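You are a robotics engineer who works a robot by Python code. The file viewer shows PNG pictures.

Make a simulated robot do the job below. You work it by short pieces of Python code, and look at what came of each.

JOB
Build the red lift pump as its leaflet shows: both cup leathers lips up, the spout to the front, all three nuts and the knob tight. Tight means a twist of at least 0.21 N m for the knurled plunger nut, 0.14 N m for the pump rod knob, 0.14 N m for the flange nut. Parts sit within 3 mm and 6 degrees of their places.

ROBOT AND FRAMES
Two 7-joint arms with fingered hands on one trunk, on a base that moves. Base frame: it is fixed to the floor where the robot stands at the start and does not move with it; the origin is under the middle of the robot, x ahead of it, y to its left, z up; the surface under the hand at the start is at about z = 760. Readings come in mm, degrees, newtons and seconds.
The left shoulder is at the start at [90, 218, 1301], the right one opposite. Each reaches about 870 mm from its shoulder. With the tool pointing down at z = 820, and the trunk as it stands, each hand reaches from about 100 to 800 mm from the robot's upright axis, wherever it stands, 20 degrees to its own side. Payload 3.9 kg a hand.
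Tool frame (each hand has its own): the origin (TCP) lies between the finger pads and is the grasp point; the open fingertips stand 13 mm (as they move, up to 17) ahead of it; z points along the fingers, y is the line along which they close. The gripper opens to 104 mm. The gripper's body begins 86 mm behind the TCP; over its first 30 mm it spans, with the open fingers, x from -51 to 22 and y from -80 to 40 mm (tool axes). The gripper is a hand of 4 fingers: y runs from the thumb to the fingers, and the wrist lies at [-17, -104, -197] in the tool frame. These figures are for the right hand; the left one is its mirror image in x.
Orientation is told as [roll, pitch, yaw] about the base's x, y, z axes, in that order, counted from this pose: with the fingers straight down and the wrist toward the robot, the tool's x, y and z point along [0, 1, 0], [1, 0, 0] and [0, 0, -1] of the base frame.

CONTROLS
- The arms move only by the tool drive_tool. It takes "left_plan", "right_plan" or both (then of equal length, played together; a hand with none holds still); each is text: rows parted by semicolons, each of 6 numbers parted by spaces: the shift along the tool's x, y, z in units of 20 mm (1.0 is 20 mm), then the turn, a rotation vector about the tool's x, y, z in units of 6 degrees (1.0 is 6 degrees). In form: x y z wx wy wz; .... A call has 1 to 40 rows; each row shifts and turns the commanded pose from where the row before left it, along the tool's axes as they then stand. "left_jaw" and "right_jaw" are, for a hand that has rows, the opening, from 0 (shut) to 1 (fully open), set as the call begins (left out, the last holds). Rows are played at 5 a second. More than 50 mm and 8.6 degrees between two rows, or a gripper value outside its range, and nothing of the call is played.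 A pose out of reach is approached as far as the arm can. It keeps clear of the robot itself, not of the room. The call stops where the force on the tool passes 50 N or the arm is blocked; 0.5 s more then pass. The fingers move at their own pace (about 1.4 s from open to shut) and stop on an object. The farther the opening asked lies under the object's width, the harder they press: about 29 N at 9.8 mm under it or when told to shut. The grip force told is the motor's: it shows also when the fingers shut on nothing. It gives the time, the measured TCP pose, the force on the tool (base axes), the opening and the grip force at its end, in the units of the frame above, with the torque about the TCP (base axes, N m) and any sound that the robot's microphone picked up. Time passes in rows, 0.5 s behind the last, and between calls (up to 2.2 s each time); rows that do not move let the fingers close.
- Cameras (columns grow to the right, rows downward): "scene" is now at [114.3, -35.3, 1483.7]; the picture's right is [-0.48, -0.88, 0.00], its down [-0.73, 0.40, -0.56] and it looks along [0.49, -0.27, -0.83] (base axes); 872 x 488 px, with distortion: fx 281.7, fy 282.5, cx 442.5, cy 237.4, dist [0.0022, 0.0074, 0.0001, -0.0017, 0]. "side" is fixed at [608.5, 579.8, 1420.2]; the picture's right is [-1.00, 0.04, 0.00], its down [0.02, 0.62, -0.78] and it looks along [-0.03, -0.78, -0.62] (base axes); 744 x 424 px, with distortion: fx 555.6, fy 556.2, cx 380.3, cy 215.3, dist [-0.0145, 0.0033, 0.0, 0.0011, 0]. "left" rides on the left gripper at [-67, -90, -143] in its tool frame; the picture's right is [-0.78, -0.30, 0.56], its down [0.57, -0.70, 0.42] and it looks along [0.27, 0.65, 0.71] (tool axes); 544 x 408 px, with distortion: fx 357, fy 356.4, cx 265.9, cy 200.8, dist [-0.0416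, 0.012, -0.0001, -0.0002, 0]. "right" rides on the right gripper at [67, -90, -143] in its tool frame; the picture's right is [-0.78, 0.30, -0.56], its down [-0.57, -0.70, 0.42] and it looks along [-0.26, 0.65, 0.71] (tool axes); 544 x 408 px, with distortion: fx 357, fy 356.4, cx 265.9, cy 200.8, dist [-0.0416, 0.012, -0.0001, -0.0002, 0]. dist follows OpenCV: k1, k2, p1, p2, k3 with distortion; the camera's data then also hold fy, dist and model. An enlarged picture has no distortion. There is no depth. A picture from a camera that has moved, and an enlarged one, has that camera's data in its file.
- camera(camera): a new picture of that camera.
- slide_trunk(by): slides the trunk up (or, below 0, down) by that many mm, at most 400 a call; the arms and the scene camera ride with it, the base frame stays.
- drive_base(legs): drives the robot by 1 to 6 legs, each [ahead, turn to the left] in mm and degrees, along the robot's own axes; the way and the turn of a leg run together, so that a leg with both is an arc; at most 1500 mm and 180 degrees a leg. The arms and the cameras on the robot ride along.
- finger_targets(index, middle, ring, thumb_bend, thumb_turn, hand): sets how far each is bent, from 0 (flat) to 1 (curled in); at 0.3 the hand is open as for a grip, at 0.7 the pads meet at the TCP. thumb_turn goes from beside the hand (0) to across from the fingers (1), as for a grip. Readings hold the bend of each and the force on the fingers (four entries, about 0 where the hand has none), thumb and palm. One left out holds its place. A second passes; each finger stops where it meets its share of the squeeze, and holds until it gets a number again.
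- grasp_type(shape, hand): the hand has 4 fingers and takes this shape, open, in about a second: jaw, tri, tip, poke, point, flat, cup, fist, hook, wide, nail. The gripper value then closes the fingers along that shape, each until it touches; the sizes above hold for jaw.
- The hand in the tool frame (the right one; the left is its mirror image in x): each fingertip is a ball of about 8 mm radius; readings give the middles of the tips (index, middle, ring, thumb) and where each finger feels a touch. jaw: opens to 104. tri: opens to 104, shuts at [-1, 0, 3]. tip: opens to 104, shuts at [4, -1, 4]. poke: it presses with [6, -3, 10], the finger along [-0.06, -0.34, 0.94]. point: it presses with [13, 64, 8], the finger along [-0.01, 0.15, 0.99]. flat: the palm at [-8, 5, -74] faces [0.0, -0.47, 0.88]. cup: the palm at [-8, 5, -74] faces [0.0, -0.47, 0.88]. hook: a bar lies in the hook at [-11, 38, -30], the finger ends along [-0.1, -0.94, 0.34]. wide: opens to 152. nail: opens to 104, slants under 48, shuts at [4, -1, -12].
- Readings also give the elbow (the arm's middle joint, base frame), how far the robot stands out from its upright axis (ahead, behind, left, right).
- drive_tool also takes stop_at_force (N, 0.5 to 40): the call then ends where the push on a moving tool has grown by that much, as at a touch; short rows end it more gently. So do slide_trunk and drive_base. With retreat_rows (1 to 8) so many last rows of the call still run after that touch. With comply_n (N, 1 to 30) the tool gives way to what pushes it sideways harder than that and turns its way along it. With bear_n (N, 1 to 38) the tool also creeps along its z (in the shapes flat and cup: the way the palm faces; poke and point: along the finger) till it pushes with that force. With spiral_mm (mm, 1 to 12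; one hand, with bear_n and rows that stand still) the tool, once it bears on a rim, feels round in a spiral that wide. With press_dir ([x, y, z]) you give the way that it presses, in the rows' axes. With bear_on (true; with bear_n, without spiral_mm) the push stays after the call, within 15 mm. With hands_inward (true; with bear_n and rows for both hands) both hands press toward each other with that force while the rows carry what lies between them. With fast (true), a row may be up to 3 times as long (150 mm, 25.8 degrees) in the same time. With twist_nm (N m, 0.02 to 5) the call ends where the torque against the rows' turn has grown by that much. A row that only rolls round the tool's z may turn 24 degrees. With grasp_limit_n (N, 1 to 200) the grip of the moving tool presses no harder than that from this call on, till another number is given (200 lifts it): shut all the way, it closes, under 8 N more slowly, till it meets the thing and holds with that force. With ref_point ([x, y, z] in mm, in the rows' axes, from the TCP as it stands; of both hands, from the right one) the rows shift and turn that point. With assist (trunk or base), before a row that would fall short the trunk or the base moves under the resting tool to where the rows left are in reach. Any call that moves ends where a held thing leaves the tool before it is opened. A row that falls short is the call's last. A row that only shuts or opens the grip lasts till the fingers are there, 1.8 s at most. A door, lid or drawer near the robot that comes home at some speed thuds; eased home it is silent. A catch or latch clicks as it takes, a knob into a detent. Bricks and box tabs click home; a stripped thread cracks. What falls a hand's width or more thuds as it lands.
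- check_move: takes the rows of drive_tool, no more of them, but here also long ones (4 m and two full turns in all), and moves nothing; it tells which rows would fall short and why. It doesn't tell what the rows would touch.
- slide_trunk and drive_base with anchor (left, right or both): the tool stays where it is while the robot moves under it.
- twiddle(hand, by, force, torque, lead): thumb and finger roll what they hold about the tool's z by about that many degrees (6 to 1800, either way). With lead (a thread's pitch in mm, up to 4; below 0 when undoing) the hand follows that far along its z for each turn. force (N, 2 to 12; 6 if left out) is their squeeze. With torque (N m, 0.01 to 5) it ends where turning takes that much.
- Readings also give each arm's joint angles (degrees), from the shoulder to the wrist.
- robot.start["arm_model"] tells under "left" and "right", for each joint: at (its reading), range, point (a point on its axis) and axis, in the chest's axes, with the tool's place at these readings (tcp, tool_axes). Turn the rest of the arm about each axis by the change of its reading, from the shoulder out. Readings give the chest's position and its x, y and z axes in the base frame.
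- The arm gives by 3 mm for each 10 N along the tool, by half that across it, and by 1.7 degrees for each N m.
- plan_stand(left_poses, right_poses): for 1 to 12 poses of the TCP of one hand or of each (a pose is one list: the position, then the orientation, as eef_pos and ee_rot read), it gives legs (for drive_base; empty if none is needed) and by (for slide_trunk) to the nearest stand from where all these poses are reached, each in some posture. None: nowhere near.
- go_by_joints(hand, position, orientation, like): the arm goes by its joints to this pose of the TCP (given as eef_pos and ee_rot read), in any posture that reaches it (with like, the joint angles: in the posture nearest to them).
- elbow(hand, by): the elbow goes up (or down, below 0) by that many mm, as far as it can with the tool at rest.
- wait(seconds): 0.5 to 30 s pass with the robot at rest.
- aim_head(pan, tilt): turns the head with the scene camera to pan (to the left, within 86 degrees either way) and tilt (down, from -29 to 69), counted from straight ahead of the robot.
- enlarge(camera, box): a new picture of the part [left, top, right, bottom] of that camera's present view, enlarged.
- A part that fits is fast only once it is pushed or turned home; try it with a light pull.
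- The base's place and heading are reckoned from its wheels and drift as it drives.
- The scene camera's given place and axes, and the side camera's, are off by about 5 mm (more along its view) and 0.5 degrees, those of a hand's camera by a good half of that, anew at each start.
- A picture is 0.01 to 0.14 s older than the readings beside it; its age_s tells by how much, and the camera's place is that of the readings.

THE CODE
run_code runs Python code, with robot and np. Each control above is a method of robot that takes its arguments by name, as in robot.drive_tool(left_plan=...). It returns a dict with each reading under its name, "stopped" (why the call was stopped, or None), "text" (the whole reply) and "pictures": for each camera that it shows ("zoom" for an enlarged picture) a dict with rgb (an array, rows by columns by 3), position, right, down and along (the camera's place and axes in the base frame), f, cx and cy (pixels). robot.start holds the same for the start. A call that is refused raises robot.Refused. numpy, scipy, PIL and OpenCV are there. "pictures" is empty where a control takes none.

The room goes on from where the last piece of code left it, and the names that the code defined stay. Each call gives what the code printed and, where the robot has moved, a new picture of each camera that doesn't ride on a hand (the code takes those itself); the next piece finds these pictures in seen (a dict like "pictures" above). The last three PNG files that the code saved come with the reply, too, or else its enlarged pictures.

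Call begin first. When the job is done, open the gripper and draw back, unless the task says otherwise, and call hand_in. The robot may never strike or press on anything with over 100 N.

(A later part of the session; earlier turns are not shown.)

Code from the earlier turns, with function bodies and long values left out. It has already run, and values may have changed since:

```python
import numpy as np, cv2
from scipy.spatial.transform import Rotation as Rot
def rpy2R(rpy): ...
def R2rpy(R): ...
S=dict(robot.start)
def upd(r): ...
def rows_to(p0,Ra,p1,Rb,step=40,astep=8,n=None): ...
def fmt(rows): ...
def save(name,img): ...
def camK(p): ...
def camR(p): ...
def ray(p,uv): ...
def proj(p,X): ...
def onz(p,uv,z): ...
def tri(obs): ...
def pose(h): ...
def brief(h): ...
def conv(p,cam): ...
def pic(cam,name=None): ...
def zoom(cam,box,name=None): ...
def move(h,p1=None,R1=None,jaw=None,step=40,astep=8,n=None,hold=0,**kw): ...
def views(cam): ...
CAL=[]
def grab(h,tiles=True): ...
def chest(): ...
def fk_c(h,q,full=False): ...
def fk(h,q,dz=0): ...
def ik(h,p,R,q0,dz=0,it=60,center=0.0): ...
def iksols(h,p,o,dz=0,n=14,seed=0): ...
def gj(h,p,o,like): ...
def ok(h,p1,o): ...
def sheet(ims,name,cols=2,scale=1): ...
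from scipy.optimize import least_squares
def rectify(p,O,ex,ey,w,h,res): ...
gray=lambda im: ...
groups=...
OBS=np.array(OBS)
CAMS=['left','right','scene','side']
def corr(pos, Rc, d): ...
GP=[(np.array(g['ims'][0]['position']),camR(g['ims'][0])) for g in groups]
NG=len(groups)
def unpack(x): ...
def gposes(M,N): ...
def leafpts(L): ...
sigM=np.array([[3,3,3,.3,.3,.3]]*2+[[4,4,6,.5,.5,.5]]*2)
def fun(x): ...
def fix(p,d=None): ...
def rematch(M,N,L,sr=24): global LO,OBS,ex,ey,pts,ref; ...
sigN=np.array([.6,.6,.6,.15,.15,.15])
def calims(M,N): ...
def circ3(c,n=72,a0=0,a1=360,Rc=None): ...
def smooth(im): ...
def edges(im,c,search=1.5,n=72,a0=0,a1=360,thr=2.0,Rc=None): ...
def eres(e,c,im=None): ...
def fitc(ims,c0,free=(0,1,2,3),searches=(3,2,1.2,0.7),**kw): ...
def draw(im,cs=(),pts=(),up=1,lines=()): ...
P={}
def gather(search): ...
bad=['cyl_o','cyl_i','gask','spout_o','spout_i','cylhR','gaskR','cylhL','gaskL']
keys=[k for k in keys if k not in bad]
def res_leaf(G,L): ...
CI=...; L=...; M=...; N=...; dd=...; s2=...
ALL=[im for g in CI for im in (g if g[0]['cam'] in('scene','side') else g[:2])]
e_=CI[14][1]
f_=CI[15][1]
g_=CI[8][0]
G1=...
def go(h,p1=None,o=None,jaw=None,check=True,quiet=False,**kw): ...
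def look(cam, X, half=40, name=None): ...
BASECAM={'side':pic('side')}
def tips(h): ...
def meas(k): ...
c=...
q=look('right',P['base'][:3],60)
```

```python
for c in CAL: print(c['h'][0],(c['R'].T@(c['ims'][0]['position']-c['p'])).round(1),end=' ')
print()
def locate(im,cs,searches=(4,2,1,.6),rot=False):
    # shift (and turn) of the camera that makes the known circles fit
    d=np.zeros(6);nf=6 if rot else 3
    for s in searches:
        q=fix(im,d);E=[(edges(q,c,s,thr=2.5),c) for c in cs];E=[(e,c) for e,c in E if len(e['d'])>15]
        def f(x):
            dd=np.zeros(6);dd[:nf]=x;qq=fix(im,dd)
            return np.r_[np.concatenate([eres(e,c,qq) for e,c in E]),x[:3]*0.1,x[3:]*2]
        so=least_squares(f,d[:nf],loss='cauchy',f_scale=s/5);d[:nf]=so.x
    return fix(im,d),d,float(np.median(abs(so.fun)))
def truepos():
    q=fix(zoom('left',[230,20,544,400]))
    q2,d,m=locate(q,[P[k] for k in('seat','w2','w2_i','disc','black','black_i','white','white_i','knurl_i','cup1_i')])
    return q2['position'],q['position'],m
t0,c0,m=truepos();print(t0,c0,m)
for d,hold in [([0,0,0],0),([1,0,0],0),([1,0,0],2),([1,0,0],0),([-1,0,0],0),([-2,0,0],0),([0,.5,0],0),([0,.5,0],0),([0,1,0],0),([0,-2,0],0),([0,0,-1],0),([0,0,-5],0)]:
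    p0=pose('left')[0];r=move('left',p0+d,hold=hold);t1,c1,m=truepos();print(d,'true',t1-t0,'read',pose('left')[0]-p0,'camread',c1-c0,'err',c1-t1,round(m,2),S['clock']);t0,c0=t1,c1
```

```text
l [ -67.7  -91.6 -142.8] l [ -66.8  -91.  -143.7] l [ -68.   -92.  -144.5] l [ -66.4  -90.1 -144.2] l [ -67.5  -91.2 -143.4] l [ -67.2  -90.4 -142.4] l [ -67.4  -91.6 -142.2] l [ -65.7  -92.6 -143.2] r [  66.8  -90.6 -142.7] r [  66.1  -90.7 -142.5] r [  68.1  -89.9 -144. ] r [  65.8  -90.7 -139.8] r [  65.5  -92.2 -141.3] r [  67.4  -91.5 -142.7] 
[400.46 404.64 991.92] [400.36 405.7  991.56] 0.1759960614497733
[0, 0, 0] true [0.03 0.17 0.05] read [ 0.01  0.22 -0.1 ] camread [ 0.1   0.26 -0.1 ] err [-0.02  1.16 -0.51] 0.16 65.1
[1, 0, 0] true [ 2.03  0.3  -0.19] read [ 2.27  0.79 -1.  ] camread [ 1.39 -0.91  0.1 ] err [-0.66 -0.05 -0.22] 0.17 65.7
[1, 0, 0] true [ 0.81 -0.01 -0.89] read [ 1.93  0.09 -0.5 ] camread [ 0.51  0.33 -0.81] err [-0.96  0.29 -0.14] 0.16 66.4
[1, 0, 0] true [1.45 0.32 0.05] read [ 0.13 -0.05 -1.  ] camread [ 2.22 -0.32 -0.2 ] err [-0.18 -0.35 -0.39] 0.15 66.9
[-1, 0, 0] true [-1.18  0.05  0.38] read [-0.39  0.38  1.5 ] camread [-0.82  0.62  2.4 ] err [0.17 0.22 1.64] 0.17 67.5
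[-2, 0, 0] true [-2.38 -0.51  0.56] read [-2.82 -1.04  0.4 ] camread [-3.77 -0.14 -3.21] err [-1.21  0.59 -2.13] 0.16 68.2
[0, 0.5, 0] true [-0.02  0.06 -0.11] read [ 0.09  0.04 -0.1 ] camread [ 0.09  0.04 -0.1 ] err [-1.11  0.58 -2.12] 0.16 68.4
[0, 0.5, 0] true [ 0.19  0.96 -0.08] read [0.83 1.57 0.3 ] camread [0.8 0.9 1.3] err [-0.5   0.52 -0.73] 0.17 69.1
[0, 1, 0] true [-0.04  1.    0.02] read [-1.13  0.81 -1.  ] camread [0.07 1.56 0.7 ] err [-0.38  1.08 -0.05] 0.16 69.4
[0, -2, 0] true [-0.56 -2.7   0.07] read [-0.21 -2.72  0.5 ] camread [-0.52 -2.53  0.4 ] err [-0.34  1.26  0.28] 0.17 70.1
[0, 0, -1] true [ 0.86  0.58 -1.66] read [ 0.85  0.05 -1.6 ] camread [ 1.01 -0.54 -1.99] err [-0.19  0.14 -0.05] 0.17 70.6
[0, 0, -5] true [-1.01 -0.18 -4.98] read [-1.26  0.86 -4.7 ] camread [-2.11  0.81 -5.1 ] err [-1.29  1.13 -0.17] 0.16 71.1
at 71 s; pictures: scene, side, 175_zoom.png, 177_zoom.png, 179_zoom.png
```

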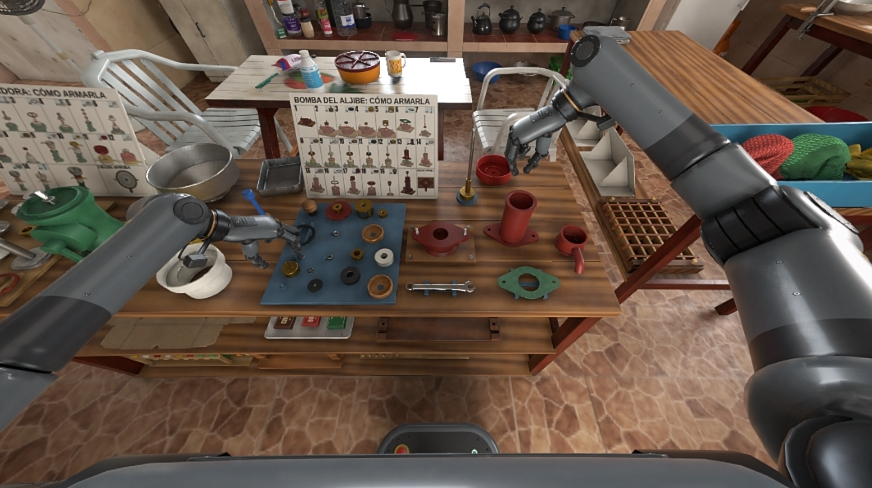

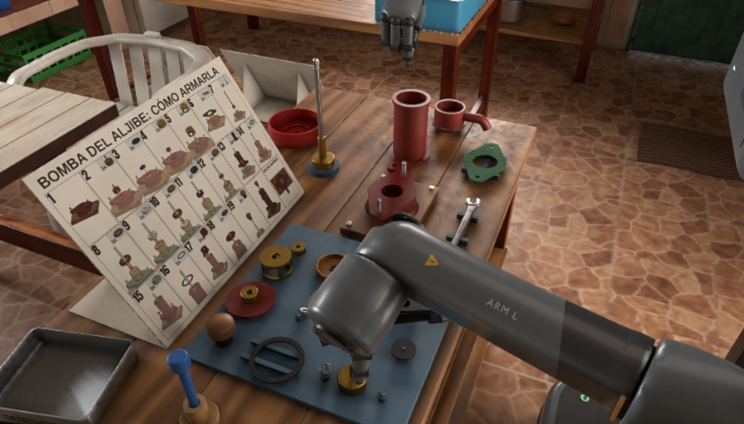

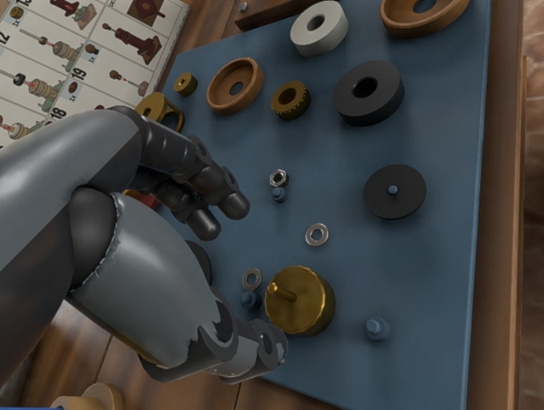

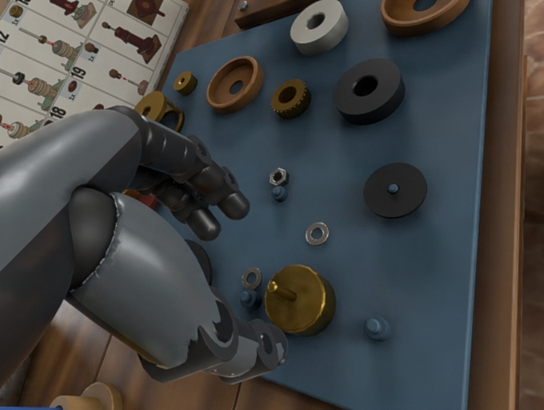

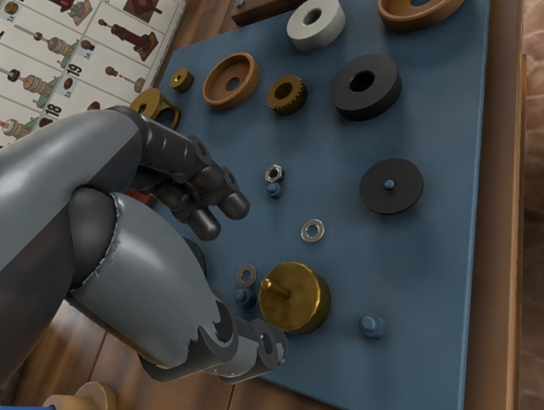

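```python
TP={'left':np.array([-67,-91,-143.]),'right':np.array([67,-91,-143.])}
for h in TP: BASECAM[h]['tp']=TP[h]
_zoom0=zoom
def zoom(cam,box,name=None):
    q=_zoom0(cam,box,name)
    if cam in TP:
        R=camR(q).T@BASECAM[cam]['tR']; q['R']=R; q['tcp']=q['position']-R@TP[cam]
    return q
def rel(h,d,**kw):
    return go(h,pose(h)[0]+np.array(d,float),check=False,**kw)
def down(h,dz,f=3,step=3,**kw):
    return go(h,pose(h)[0]-[0,0,dz],check=False,step=step,stop_at_force=f,**kw)
go('left',[513,379,805],[0,0,-50])
q=look('left',P['seat'][:3],45);c,n,m=fitc([q],P['seat'],free=(0,1),searches=(3,1.5,.7));d=c[:3]-q['tcp'];print(c,d,q['tcp'],n,m)
rel('left',[d[0],d[1],-14])
r=down('left',16,3,step=1.5);print(tips('left'));print(r['text'][:300])
q=look('left',P['seat'][:3],45);print(q['tcp']);save('a.png',draw(q,[c],pts=tips('left')))
```

```text
left p [514.5 379.  804.5] rpy [  0.2   0.1 -50.1] F [-1.2 -0.4  0.1] T [ 0.01 -0.03  0.01] w 58.0 gf 0.1 ff [0.1, 0.1, 0.1, 0.0, 0.1, 0.0] stop: None
[512.76 380.13 788.71  19.97] [ -1.58   1.16 -15.75] [514.34 378.97 804.45] 66 0.16581906209486846
left p [511.7 378.8 791.1] rpy [  0.2   0.  -50.1] F [0.1 0.7 0.1] T [ 0.01  0.   -0.01] w 58.0 gf 0.1 ff [0.0, 0.0, 0.0, 0.0, 0.0, 0.0] stop: None
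left p [513.4 379.  783. ] rpy [  0.2   0.1 -50.1] F [1.  0.  0.9] T [-0.01 -0.01 -0.01] w 57.9 gf 0.0 ff [0.1, 0.5, 0.0, 0.0, 0.2, 0.0] stop: stopped in row 9 (left hand): the force on the tool changed by as much as was asked; the commanded pose now lies on the row's line, as far along as the tool got
[[528.42 344.74 778.5 ]
 [544.46 359.07 778.98]
 [531.67 403.51 836.72]
 [489.4  407.92 780.27]]
clock: 74.7
left_eef_pos: [623.2, 137.4, 783.0]
left_ee_rot: [0.2, 0.1, -74.1]
left_contact_force: [0.9, -0.4, 0.9]
left_torque: [-0.01, -0.01, -0.01]
left_gripper_width: 57.9
left_finger_force: 0.0
left_shape: tri
left_bend: [0.48, 0.48, 0.95, 0.47, 1.0]
left_finger forces: [0.1, 0.5, 0.0, 0.0, 0.2
[512.1  377.75 783.42]
at 75 s; pictures: scene, side, a.png
```

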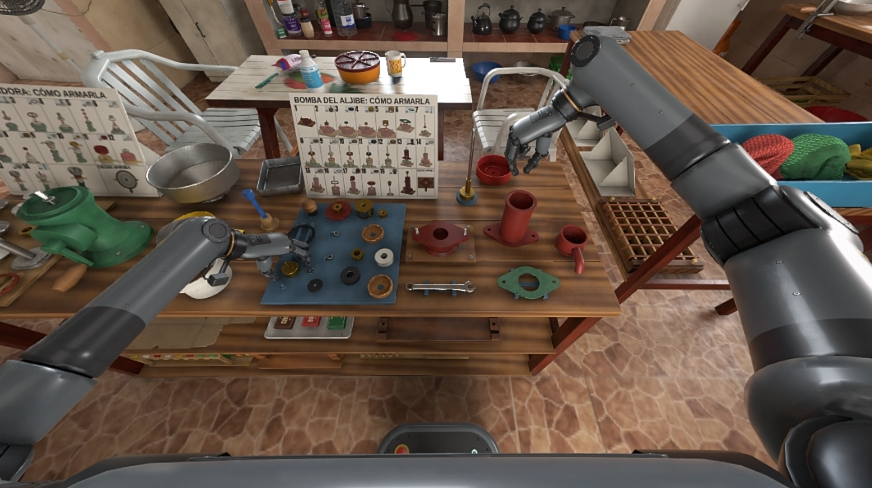

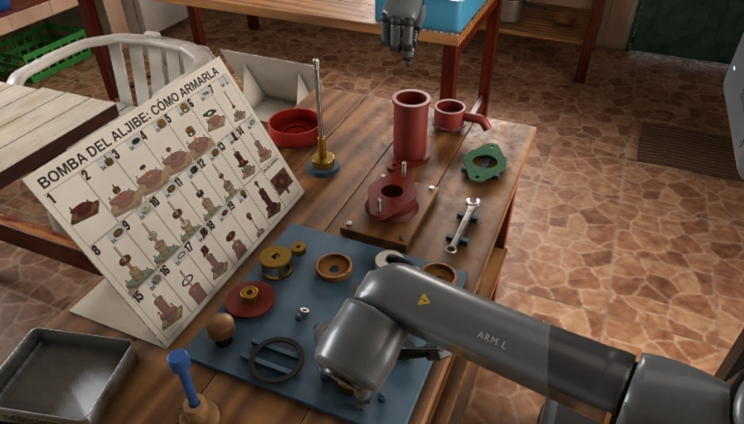

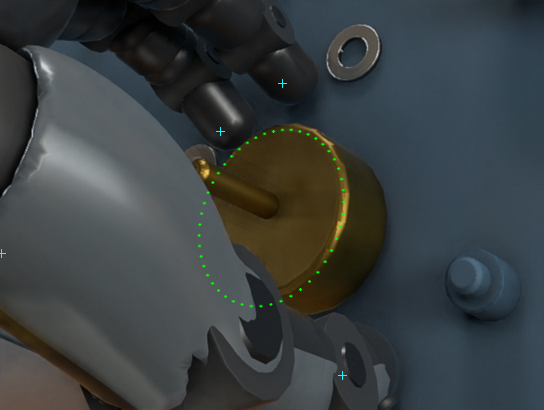

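```python
rel('left',[0,0.5,4.5])
go('left',jaw=0.0,check=False,grasp_limit_n=10,hold=0);print(S['left_fingertips'])
q0=look('left',P['seat'][:3],45);c0,n,m=fitc([q0],P['seat'],free=(0,1),searches=(3,1.5,.7));print(c0,q0['R'].T@(c0[:3]-q0['tcp']),n,m)
rel('left',[0,0,30],step=8)
q=look('left',c0[:3]+[0,0,30],45);c,n,m=fitc([q],np.r_[q['tcp']+c0[:3]-q0['tcp'],20],free=(0,1),searches=(2,1,.6));print(c,q['R'].T@(c[:3]-q['tcp']),n,m)
sheet([draw(q0,[c0]),draw(q,[c])],'a.png')
```

```text
left p [513.  380.  788.1] rpy [  0.2   0.  -50.1] F [-0.2 -0.4  0.5] T [-0.01 -0.03  0.01] w 57.9 gf 0.1 ff [0.0, 0.0, 0.0, 0.0, 0.0, 0.1] stop: None
left p [513.  380.4 787.6] rpy [  0.2   0.1 -50.1] F [-0.1 -0.6 -0.6] T [-0.01  0.02  0.02] w 34.7 gf 7.7 ff [2.2, 3.6, 0.0, 0.0, 6.0, 0.0] stop: None
[[-8.7, 22.9, 4.2], [10.6, 23.2, 4.3], [30.3, -6.4, -55.5], [0.4, -26.6, 3.3]]
[510.87 381.63 788.71  19.97] [ 0.84 -2.66 -3.02] 43 0.20362328590939108
left p [512.  380.5 817.6] rpy [  0.2   0.1 -50.1] F [ 0.3 -0.2  0.1] T [0.02 0.01 0.  ] w 33.9 gf 10.0 ff [3.1, 4.9, 0.0, 0.0, 8.1, 0.1] stop: None
[511.88 382.84 819.95  20.  ] [ 1.05 -2.37 -3.02] 41 0.1661695169505628
at 78 s; pictures: scene, side, a.png
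```

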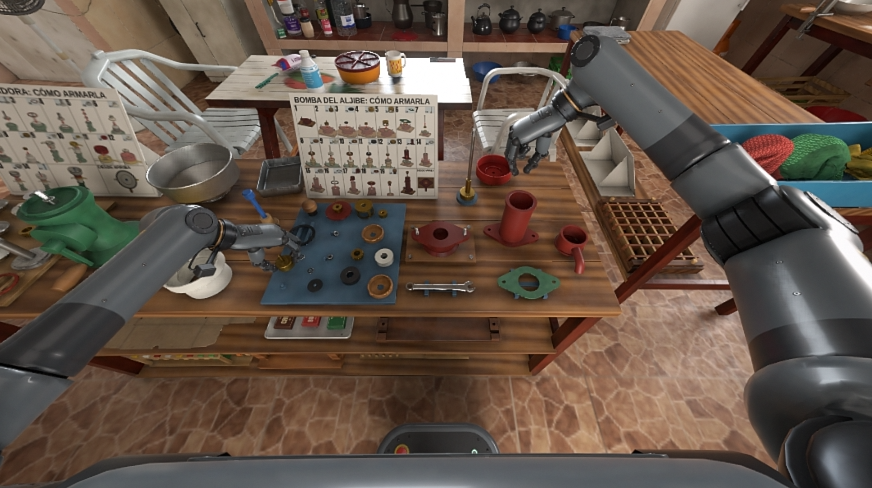

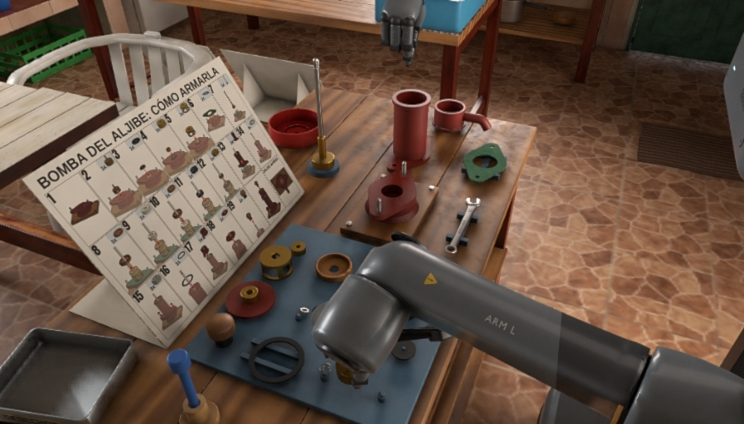

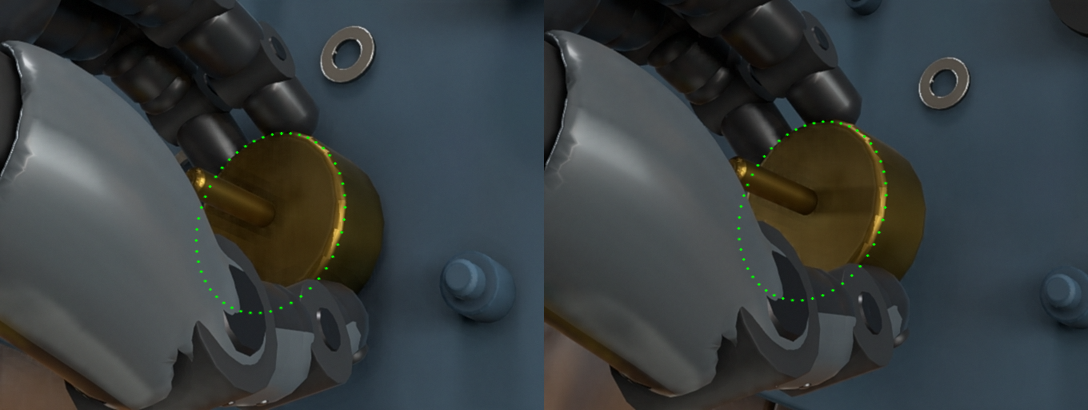

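```python
def m_circ(r,z=0,cx=0,cy=0,n=48,a0=0,a1=360):
    t=np.radians(np.linspace(a0,a1,n,endpoint=(a1-a0)<360))
    return np.c_[cx+r*np.cos(t),cy+r*np.sin(t),z+0*t,-np.sin(t),np.cos(t),0*t]
def m_line(a,b,n=12):
    a=np.array(a,float);b=np.array(b,float);s=np.linspace(0,1,n)[:,None];t=(b-a)/np.linalg.norm(b-a)
    return np.c_[a+s*(b-a),np.tile(t,(n,1))]
def m_flange(R1,R2,z=0,D=64):
    al=np.degrees(np.arcsin((R1-R2)/D));o=[m_circ(R1,z,n=16,a0=-al,a1=al),m_circ(R1,z,n=16,a0=180-al,a1=180+al),m_circ(R2,z,0,D,n=14,a0=al,a1=180-al),m_circ(R2,z,0,-D,n=14,a0=180+al,a1=360-al)]
    c,s=np.cos(np.radians(al)),np.sin(np.radians(al))
    for sx in(1,-1):
        for sy in(1,-1): o.append(m_line([sx*R1*c,sy*R1*s,z],[sx*R2*c,sy*(D+R2*s),z]))
    return np.vstack(o)
def place(m,x):
    Rm=Rot.from_rotvec(np.radians(x[3:6])).as_matrix();return m[:,:3]@Rm.T+x[:3],m[:,3:]@Rm.T
def medges(im,m,x,search,thr=2.0):
    X,T=place(m,x);uv=proj(im,X);tg=proj(im,X+0.01*T)-uv;tg/=np.linalg.norm(tg,axis=1)[:,None]+1e-12;nr=np.c_[tg[:,1],-tg[:,0]]
    dep=(X-im['position'])@camR(im)[2];sc_=im['f']/dep.mean()
    k=max(2,int(np.ceil(search*sc_*2)));s=np.arange(-k-2,k+3)*0.5
    Pp=(uv[:,None,:]+s[None,:,None]*nr[:,None,:]).astype(np.float32);H,Wd=im['rgb'].shape[:2]
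    okk=(Pp[...,0].min(1)>1)&(Pp[...,0].max(1)<Wd-2)&(Pp[...,1].min(1)>1)&(Pp[...,1].max(1)<H-2)&(dep>0)
    pr=cv2.remap(smooth(im),Pp[...,0],Pp[...,1],cv2.INTER_CUBIC)
    g=np.linalg.norm(pr[:,2:]-pr[:,:-2],axis=2)
    gi=g[:,1:-1];pk=(gi>=g[:,:-2])&(gi>=g[:,2:]);wgt=np.exp(-0.5*(s[2:-2]/(0.5*k))**2)
    j=np.argmax(gi*pk*wgt,1)+1;ii=np.arange(len(j))
    a,b,cc=g[ii,j-1],g[ii,j],g[ii,j+1];off=np.clip(0.5*(a-cc)/np.minimum(a-2*b+cc,-1e-6),-1,1)
    so=s[1:-1][j]+off*0.5;okk&=(b>thr)&pk[ii,j-1]
    return dict(i=np.where(okk)[0],uv=(uv+so[:,None]*nr)[okk],nr=nr[okk],sc=sc_,im=im)
def fitm(ims,mf,x0,free=(0,1),searches=(3,1.5,.8,.5),thr=2.0,prior=None):
    # x = 3 shift, 3 turn, then shape numbers for mf(x[6:], im)
    x=np.array(x0,float);x=np.r_[x,np.zeros(max(0,6-len(x)))];xi=x.copy();free=list(free)
    F=mf if callable(mf) else (lambda s,im:mf)
    for s in searches:
        E=[medges(im,F(x[6:],im),x,s,thr) for im in ims];E=[e for e in E if len(e['i'])>5]
        if not E: return x,0,9
        def f(v):
            y=x.copy();y[free]=v
            r=[((np.atleast_2d(proj(e['im'],place(F(y[6:],e['im'])[e['i']],y)[0]))-e['uv'])*e['nr']).sum(1)/e['sc'] for e in E]
            if prior is not None: r.append((v-xi[free])*prior)
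            return np.concatenate(r)
        so=least_squares(f,x[free],loss='cauchy',f_scale=s/5);x[free]=so.x
    return x,int((abs(so.fun)<0.2).sum()),round(float(np.median(abs(so.fun))),2)
def drawm(im,items,up=1,pts=()):
    o=draw(im,[],pts,up)
    for k,(m,x) in enumerate(items):
        x=np.r_[x,np.zeros(max(0,6-len(x)))]
        if callable(m): m=m(x[6:],im)
        for u in (proj(im,place(m,x)[0])+0.5)*up-0.5:
            if abs(u).max()<5000: cv2.circle(o,(int(round(u[0]*16)),int(round(u[1]*16))),12,[(0,255,0),(0,255,255),(255,255,0),(255,0,255)][k%4],-1,cv2.LINE_AA,4)
    return o
go('left',[540,300,880],[0,0,-50]);go('left',[570,110,880],[0,0,-50])
qr=look('right',P['base'][:3],75);ql=look('left',P['base'][:3],75)
fl=lambda s,im: np.vstack([m_flange(s[0],s[1]),m_circ(s[2])])
for q in(qr,ql):
    x,n,m=fitm([q],m_circ(20.7),P['base'][:3]);x,n,m=fitm([q],fl,np.r_[x,46,16,20.7],free=(0,1,2,5,6,7,8),searches=(4,3,2,1,.5),prior=np.array([0,0,1,0,0,0,0]));print(x,n,m);q['x']=x
sheet([drawm(q,[(fl,q['x'])]) for q in(qr,ql)],'a.png')
```

```text
left p [539.2 298.7 879.2] rpy [ -0.1  -0.3 -50.3] F [-0.2 -0.6 -0.3] T [ 0.02 -0.    0.01] w 33.1 gf 10.1 ff [3.8, 5.3, 0.0, 0.1, 8.9, 0.1] stop: None
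left p [571.3 113.3 881.2] rpy [ -0.2  -0.3 -49.7] F [-0.9  0.5 -1.5] T [-0.03  0.02  0.01] w 32.9 gf 10.2 ff [3.9, 5.4, 0.1, 0.0, 8.9, 0.1] stop: None
[607.63  -2.95 812.21   0.     0.    -0.34  45.99  16.11  20.91] 160 0.04
[604.84  -3.76 812.18   0.     0.    -0.27  45.6   15.72  20.7 ] 147 0.04
at 81 s; pictures: scene, side, a.png
```

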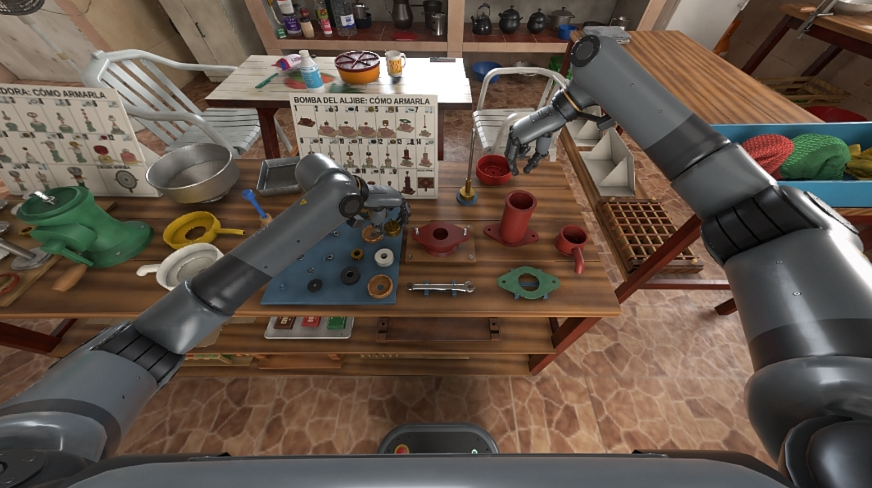

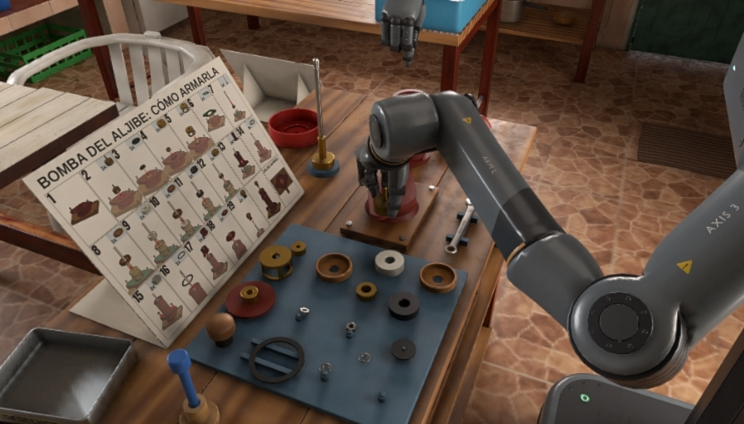

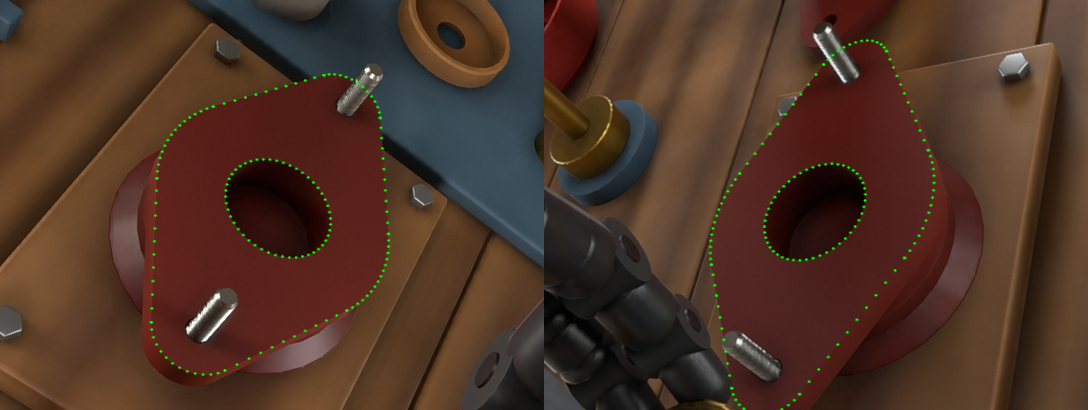

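```python
B0=np.array([605.5,-4.5,812.2,0,0,-0.3])
ANCH=[m_flange(45.8,15.9)]
def anchor(q,searches=(4,2.5,1.2,.6)):
    x,n,m=fitm([q],ANCH[0],B0,free=(0,1,2),searches=searches,prior=np.array([0,0,0.5]))
    q=dict(q);d=B0[:3]-x[:3];q['position']=q['position']+d;q['anch']=(d.round(1),n,m)
    if 'tcp' in q: q['tcp']=q['tcp']+d
    return q
def hover(model,x0,cams=('left','right'),half=62,ctr=None,free=(0,1,2),searches=(3,1.5,.8,.5),show=True,up=1,extra=(),prior=None):
    x0=np.r_[x0,np.zeros(max(0,6-len(x0)))]
    ctr=(x0[:3]+B0[:3])/2 if ctr is None else ctr
    qs=[anchor(look(c,ctr,half)) for c in cams]
    for q in qs:
        x,n,m=fitm([q],model,x0,free=(0,1),searches=searches);print(' ',q['cam'],'anch',q['anch'],'off',x[:3]-B0[:3],n,m);q['x']=x
    x=x0.copy();x[:2]=np.mean([q['x'][:2] for q in qs],0)
    x,n,m=fitm(qs,model,x,free=free,searches=searches,prior=prior);print('  joint off',x[:3]-B0[:3],x[3:],n,m)
    if show: sheet([drawm(q,[(model,x),(ANCH[0],B0)]+list(extra),up) for q in qs],'a.png')
    return x,qs
def held(h,t): p,R=pose(h);return p+R@np.array(t,float)
def goheld(h,t,X,o=None,**kw):
    R=pose(h)[1] if o is None else (rpy2R(o) if np.ndim(o)==1 else o)
    return go(h,np.array(X,float)-R@np.array(t,float),R,**kw)
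t=[1.3,-1.3,-1.5]
goheld('left',t,B0[:3]+[0,0,68],[0,0,-50]);goheld('left',t,B0[:3]+[0,0,23],[0,0,-50],step=12)
x,qs=hover(m_circ(19.7),held('left',t))
```

```text
left p [605.6  -9.  880.7] rpy [  0.2   0.  -49.7] F [-0.7 -0.4 -0.8] T [-0.02 -0.04 -0.01] w 32.9 gf 9.5 ff [3.9, 5.5, 0.0, 0.0, 9.0, 0.0] stop: None
left p [605.7  -5.1 829.1] rpy [  0.1   0.2 -50.2] F [0.6 0.3 0.1] T [-0.    0.03  0.02] w 32.9 gf 10.1 ff [3.9, 5.5, 0.0, 0.1, 9.1, 0.0] stop: None
  left anch (array([-0.6, -0.6,  1.6]), 50, 0.08) off [ 0.07  0.04 18.41] 18 0.15
  right anch (array([-0.4,  3.8, -2. ]), 37, 0.12) off [ 1.22  4.56 18.41] 19 0.15
  joint off [ 1.    2.27 20.99] [0. 0. 0.] 24 0.23
at 83 s; pictures: scene, side, a.png
```

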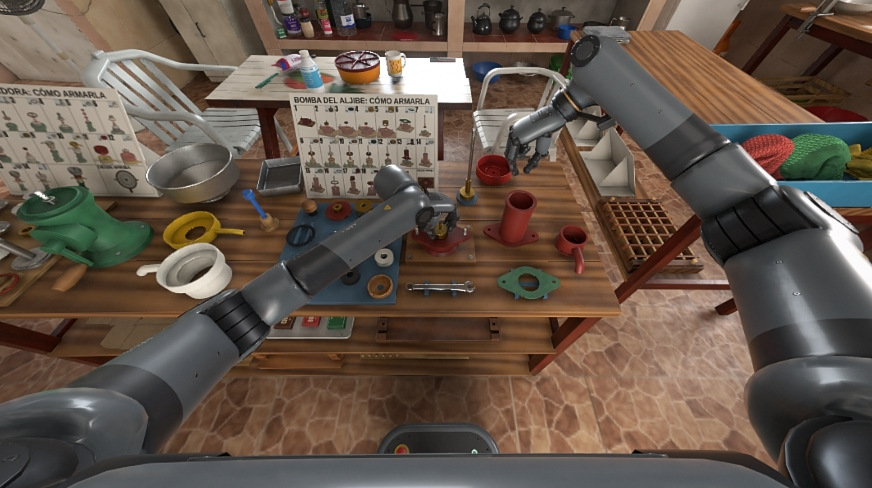

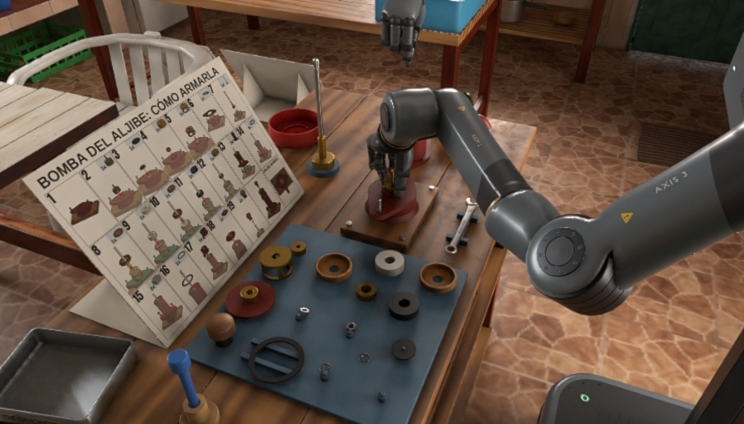

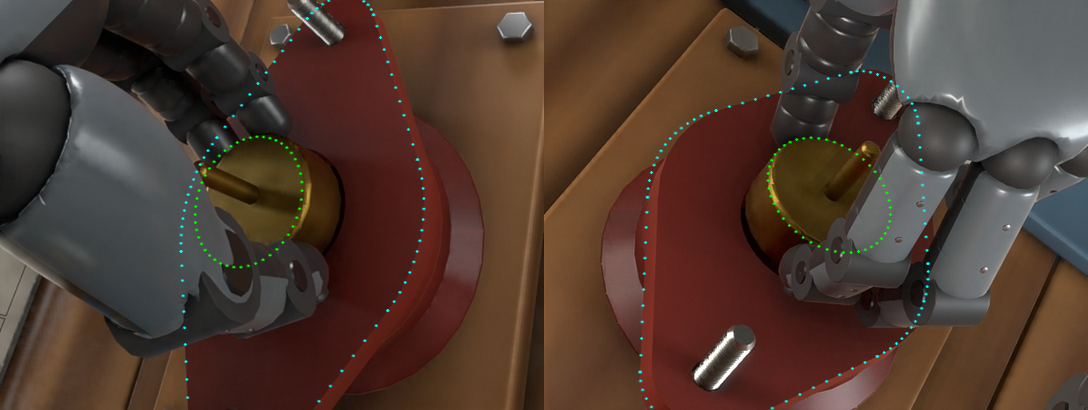

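```python
def grads(im):
    if '_g' not in im:
        s=cv2.GaussianBlur(smooth(im),(0,0),0.7);im['_g']=(cv2.Sobel(s,cv2.CV_32F,1,0)/8,cv2.Sobel(s,cv2.CV_32F,0,1)/8)
    return im['_g']
def coarse(im,m,x,rng=5,st=0.35,cap=3.0):
    x=np.r_[np.array(x,float),np.zeros(max(0,6-len(x)))]
    if callable(m): m=m(x[6:],im)
    X,T=place(m,x);uv=proj(im,X);tg=proj(im,X+0.01*T)-uv;tg/=np.linalg.norm(tg,axis=1)[:,None]+1e-12;nr=np.c_[tg[:,1],-tg[:,0]]
    Jx=proj(im,X+[1,0,0])-uv;Jy=proj(im,X+[0,1,0])-uv
    a=np.arange(-rng,rng+1e-6,st);gx,gy=[g.ravel() for g in np.meshgrid(a,a)]
    U=(uv[None]+gx[:,None,None]*Jx[None]+gy[:,None,None]*Jy[None]).astype(np.float32)
    Gx,Gy=[cv2.remap(g,U[...,0],U[...,1],cv2.INTER_LINEAR) for g in grads(im)]
    gn=np.linalg.norm(Gx*nr[None,:,0,None]+Gy*nr[None,:,1,None],axis=2);gt=np.linalg.norm(Gx*tg[None,:,0,None]+Gy*tg[None,:,1,None],axis=2)
    sc_=np.clip(gn-2*gt,0,cap).sum(1);k=np.argmax(sc_)
    x[0]+=gx[k];x[1]+=gy[k];return x
def anchor(q,rng=5):
    x=coarse(q,ANCH[0],B0,rng)
    x,n,m=fitm([q],ANCH[0],x,free=(0,1,2),searches=(1.2,.7,.4),prior=np.array([0,0,0.5]))
    q=dict(q);d=B0[:3]-x[:3];q['position']=q['position']+d;q['anch']=(d.round(1),n,m)
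    if 'tcp' in q: q['tcp']=q['tcp']+d
    return q
def hover(model,x0,cams=('left','right'),half=62,ctr=None,free=(0,1,2),rng=4,searches=(1.2,.7,.4),show=True,up=1,extra=(),prior=None,qs=None):
    x0=np.r_[x0,np.zeros(max(0,6-len(x0)))]
    ctr=(x0[:3]+B0[:3])/2 if ctr is None else ctr
    if qs is None: qs=[anchor(look(c,ctr,half)) for c in cams]
    obs=[]
    for q in qs:
        x,n,m=fitm([q],model,coarse(q,model,x0,rng),free=(0,1),searches=searches);print(' ',q['cam'],'anch',q['anch'],'off',x[:3]-B0[:3],n,m);q['x']=x;obs.append((q,proj(q,x[:3])))
    x=x0.copy();x[:2]=np.mean([q['x'][:2] for q in qs],0)
    if len(qs)>1 and 2 in free: x[:3],e=tri(obs);print('  ray miss',e,end='')
    x,n,m=fitm(qs,model,x,free=free,searches=searches,prior=prior);print('  joint off',x[:3]-B0[:3],x[3:],n,m)
    if show: sheet([drawm(q,[(model,x),(ANCH[0],B0)]+list(extra),up) for q in qs],'a.png')
    return x,qs
def m_cyl(r,h,top=True,bot=True,sides=True,ri=None,rt=None):
    # upright cylinder, origin at the top middle; only what a camera above can see
    def F(s,im,x=None):
        v=im['position']-F.at;a=np.degrees(np.arctan2(v[1],v[0]));o=[]
        if top: o.append(m_circ(rt or r))
        if ri: o.append(m_circ(ri,n=32))
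        if bot: o.append(m_circ(r,-h,n=24,a0=a-75,a1=a+75))
        if sides:
            b=np.degrees(np.arccos(r/np.hypot(v[0],v[1])))
            for sg in(1,-1):
                c=np.radians(a+sg*b);o.append(m_line([r*np.cos(c),r*np.sin(c),-0.15*h],[r*np.cos(c),r*np.sin(c),-0.85*h],max(4,int(h/2))))
        return np.vstack(o)
    F.at=B0[:3];return F
upd(robot.wait(seconds=0.5));brief('left')
mdl=m_cyl(20,18,rt=19.6)
x,qs=hover(mdl,held('left',t))
```

```text
left p [605.9  -5.  829.4] rpy [  0.1   0.1 -50.2] F [-0.4 -0.4 -0.4] T [-0.01 -0.01  0.02] w 32.9 gf 10.1 ff [3.9, 5.6, 0.1, 0.1, 8.9, 0.0] stop: None
  left anch (array([-0.5, -0.6,  1.5]), 57, 0.09) off [ 0.54  0.06 18.7 ] 33 0.13
  right anch (array([-2.2,  0.1, -1.4]), 68, 0.05) off [-0.58  2.25 18.7 ] 33 0.16
  ray miss [0.14, 0.14]  joint off [-0.68  0.51 20.01] [0. 0. 0.] 62 0.18
at 84 s; pictures: scene, side, a.png
```

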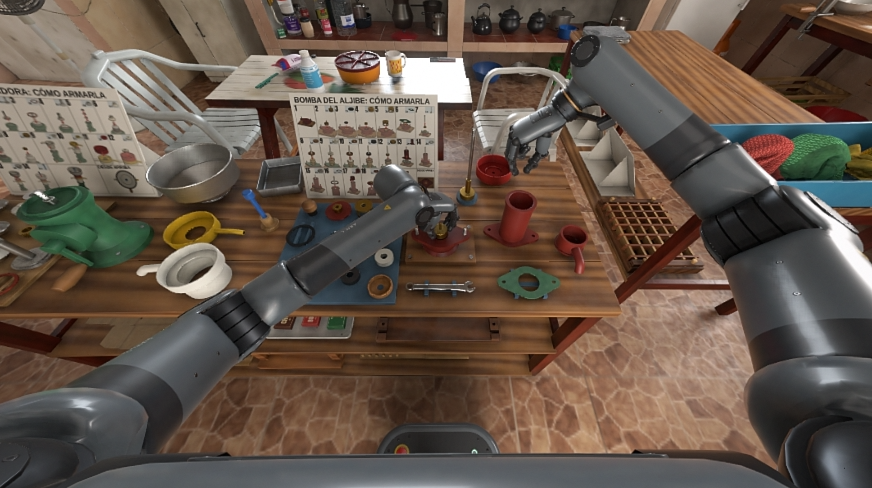

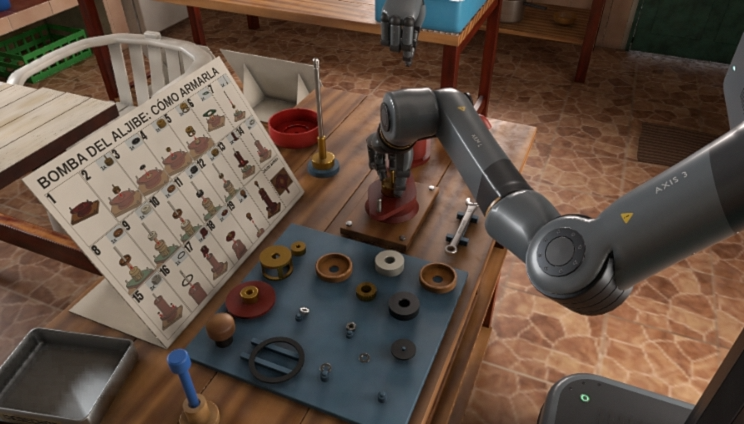

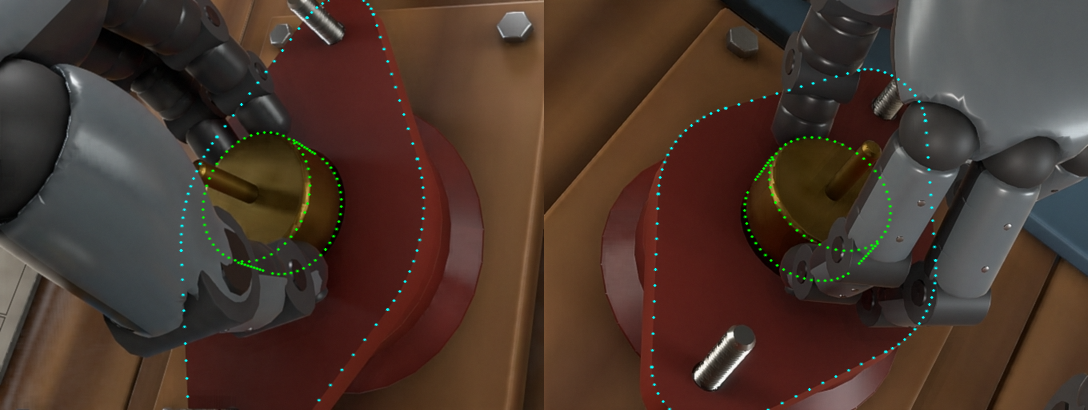

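```python
rel('left',[0.4,-0.5,0])
r=down('left',10,3,step=1)
x,qs=hover(mdl,held('left',t))
```

```text
left p [607.1  -4.  831.1] rpy [  0.1   0.1 -50.2] F [ 1.2  0.1 -0.4] T [-0.04  0.   -0.04] w 33.3 gf 10.1 ff [3.9, 5.7, 0.1, 0.0, 9.0, 0.0] stop: None
left p [606.5  -6.5 825.3] rpy [  0.1   0.2 -50.2] F [0.4 0.1 0.5] T [-0.    0.01  0.02] w 32.8 gf 10.0 ff [3.6, 5.9, 0.1, 0.1, 10.3, 0.0] stop: stopped in row 9 (left hand): the force on the tool changed by as much as was asked; the commanded pose now lies on the row's line, as far along as the tool got
  left anch (array([-0.6,  1.2,  0.9]), 48, 0.08) off [ 0.93 -0.65 14.61] 35 0.12
  right anch (array([-2.2,  0.1, -1.4]), 65, 0.05) off [ 0.14 -1.04 14.61] 33 0.16
  ray miss [0.38, 0.38]  joint off [ 0.15 -0.48 14.03] [0. 0. 0.] 58 0.17
at 87 s; pictures: scene, side, a.png
```

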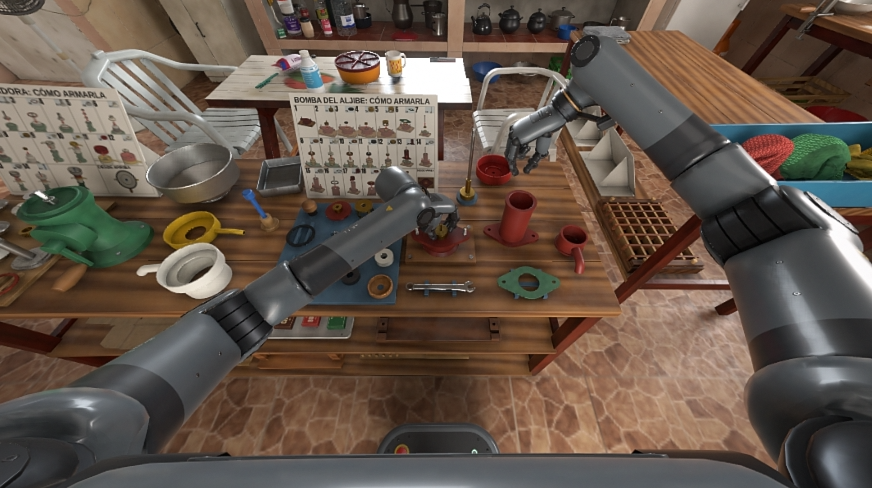

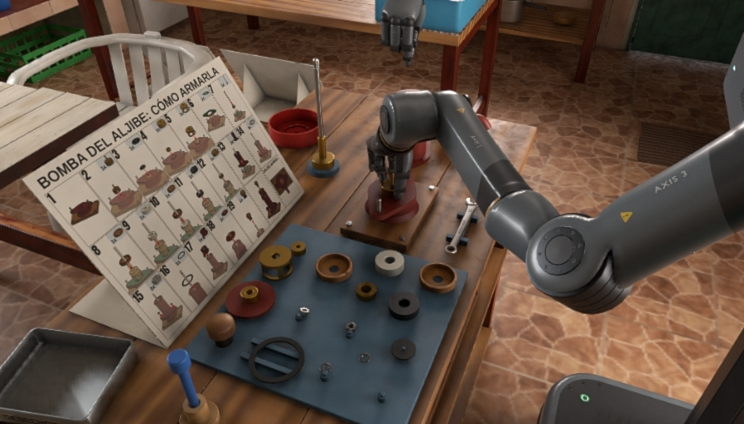

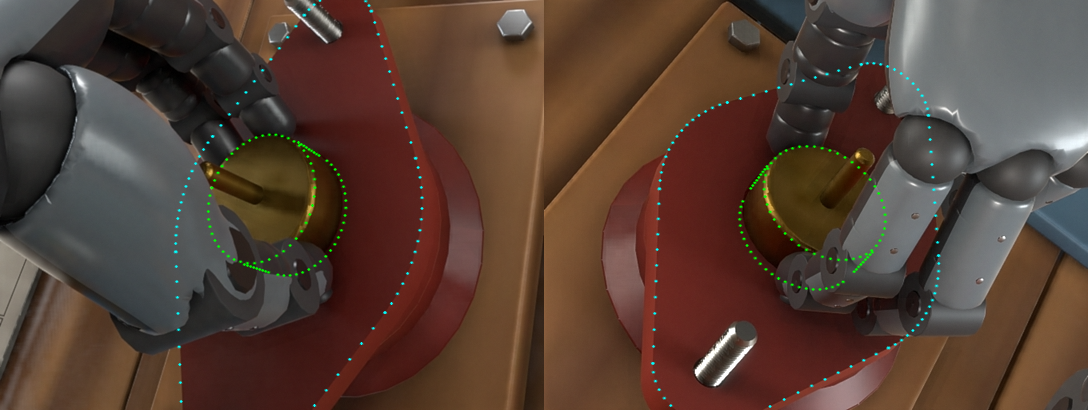

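```python
rel('left',[0,0,0.7])
r=go('left',jaw=0.48,check=False,hold=1);print([l for l in r['text'].split('\n') if 'sound' in l or 'hear' in l])
rel('left',[0,0,50],step=15,hold=1)
x,qs=hover(m_circ(19.6),B0[:3]+[0,0,0],half=45)
```

```text
left p [606.9  -7.2 825.6] rpy [  0.1   0.2 -50.2] F [-1.2  0.  -1.4] T [0.   0.   0.03] w 32.8 gf 9.8 ff [3.8, 5.9, 0.0, 0.0, 9.1, 0.0] stop: None
left p [605.4  -5.8 826.1] rpy [  0.1   0.1 -50.2] F [-0.3 -0.5 -0.4] T [-0.02  0.02 -0.02] w 49.9 gf 0.0 ff [0.0, 0.1, 0.0, 0.0, 0.0, 0.0] stop: None
[]
left p [606.4  -6.1 876.9] rpy [  0.1   0.1 -50.2] F [ 0.3  0.  -0.1] T [-0.02 -0.04 -0.01] w 49.9 gf 0.1 ff [0.0, 0.0, 0.0, 0.0, 0.1, 0.0] stop: None
  left anch (array([0.8, 0.2, 1.3]), 47, 0.05) off [-0.65  1.1   0.  ] 24 0.19
  right anch (array([-2.2,  0. , -1.3]), 70, 0.03) off [-1.2   0.42  0.  ] 26 0.18
  ray miss [0.36, 0.36]  joint off [-0.35  1.   -0.92] [0. 0. 0.] 50 0.14
at 90 s; pictures: scene, side, a.png
```

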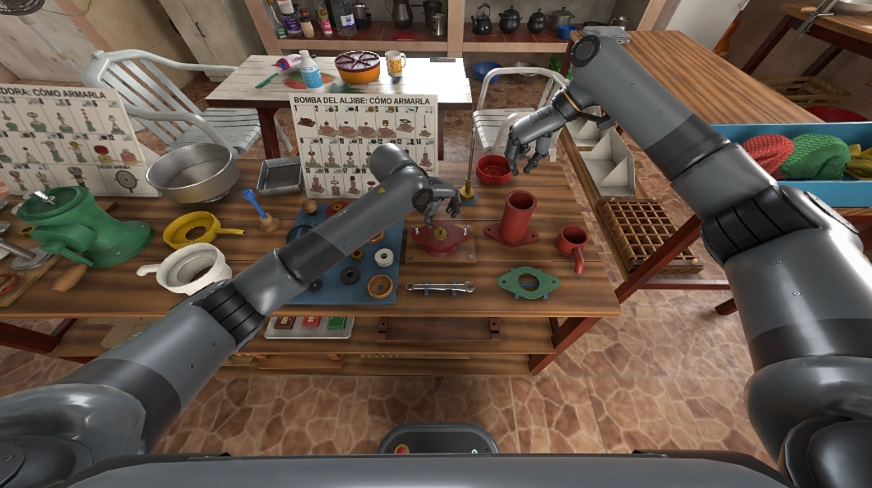

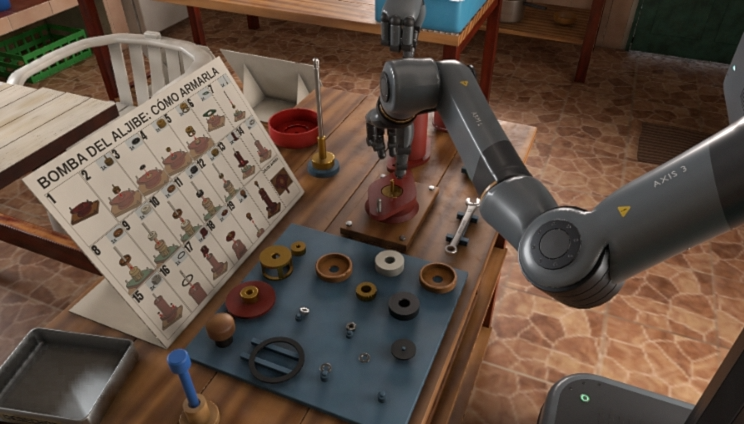

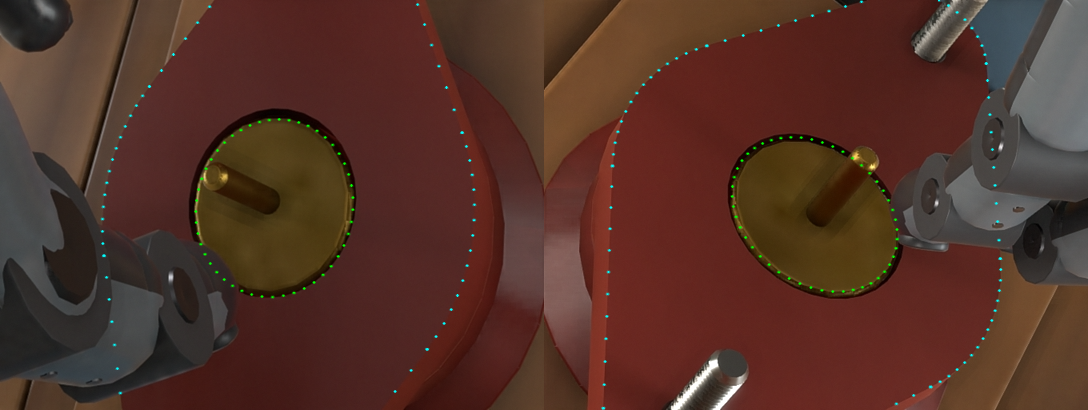

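```python
X,e=tri([(qs[0],(215,177)),(qs[1],(322,158))]);print('pin top',X-B0[:3],e)
X2,e=tri([(qs[0],(270,202)),(qs[1],(275,215))]);print('pin foot',X2-B0[:3],e)
def m_sides(r,z0,z1,n=12):
    def F(s,im):
        rr=s[0] if len(s) else r
        v=im['position']-F.at;a=np.arctan2(v[1],v[0]);b=np.arccos(rr/np.hypot(v[0],v[1]))
        return np.vstack([m_line([rr*np.cos(c),rr*np.sin(c),z0],[rr*np.cos(c),rr*np.sin(c),z1],n) for c in(a+b,a-b)])
    F.at=B0[:3];return F
print(fitm(qs,m_sides(3,4,22),np.r_[X[:2],B0[2],0,0,0,3],free=(0,1,6),searches=(1,.5)))
PIN=X.copy()
def settle(h,p1,o=None,**kw):
    go(h,p1,o,hold=2,quiet=True,**kw)
    if np.linalg.norm(pose(h)[0]-p1)>2.5: go(h,p1,o,check=False,quiet=True)
    brief(h)
def find(h,model,x0,half=45,rng=4,free=(0,1),searches=(1.2,.7,.4),prior=None):
    x0=np.r_[x0,np.zeros(max(0,6-len(x0)))]
    q=look(h,x0[:3],half)
    dz=(pose(h)[0]-q['tcp'])/2;q['position']=q['position']+dz;q['tcp']=q['tcp']+dz
    if hasattr(model,'at'): model.at=x0[:3]
    x,n,m=fitm([q],model,coarse(q,model,x0,rng),free=free,searches=searches,prior=prior)
    q['t']=q['R'].T@(x[:3]-q['tcp']);print('  found',x,n,m,'in tool',q['t']);return x,q
go('left',[520,200,880],[0,0,-50],quiet=True)
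settle('left',np.r_[P['disc'][:2],815],[0,0,-50],jaw=0.5)
md=lambda s,im: m_circ(s[0])
x,q=find('left',md,np.r_[P['disc'][:3],0,0,0,18],half=30,free=(0,1,6))
qs_=look('side',P['disc'][:3],25)
sheet([drawm(q,[(md,x)]),look('right',P['disc'][:3],25)['rgb']],'a.png')
```

```text
pin top [ 0.27  0.6  23.71] [0.1, 0.1]
pin foot [ 0.14  0.64 -0.83] [0.31, 0.31]
(array([605.56,  -4.1 , 812.2 ,   0.  ,   0.  ,   0.  ,   2.9 ]), 44, 0.03)
left p [465.3 304.2 817. ] rpy [  0.    0.1 -50.2] F [-0.2 -0.8  0.1] T [0.01 0.01 0.01] w 51.6 gf 0.1 ff [0.1, 0.0, 0.1, 0.1, 0.1, 0.1] stop: None
  found [466.52 305.86 782.14   0.     0.     0.    17.87] 38 0.03 in tool [ 2.13 -1.33 34.65]
at 93 s; pictures: scene, side, a.png
```

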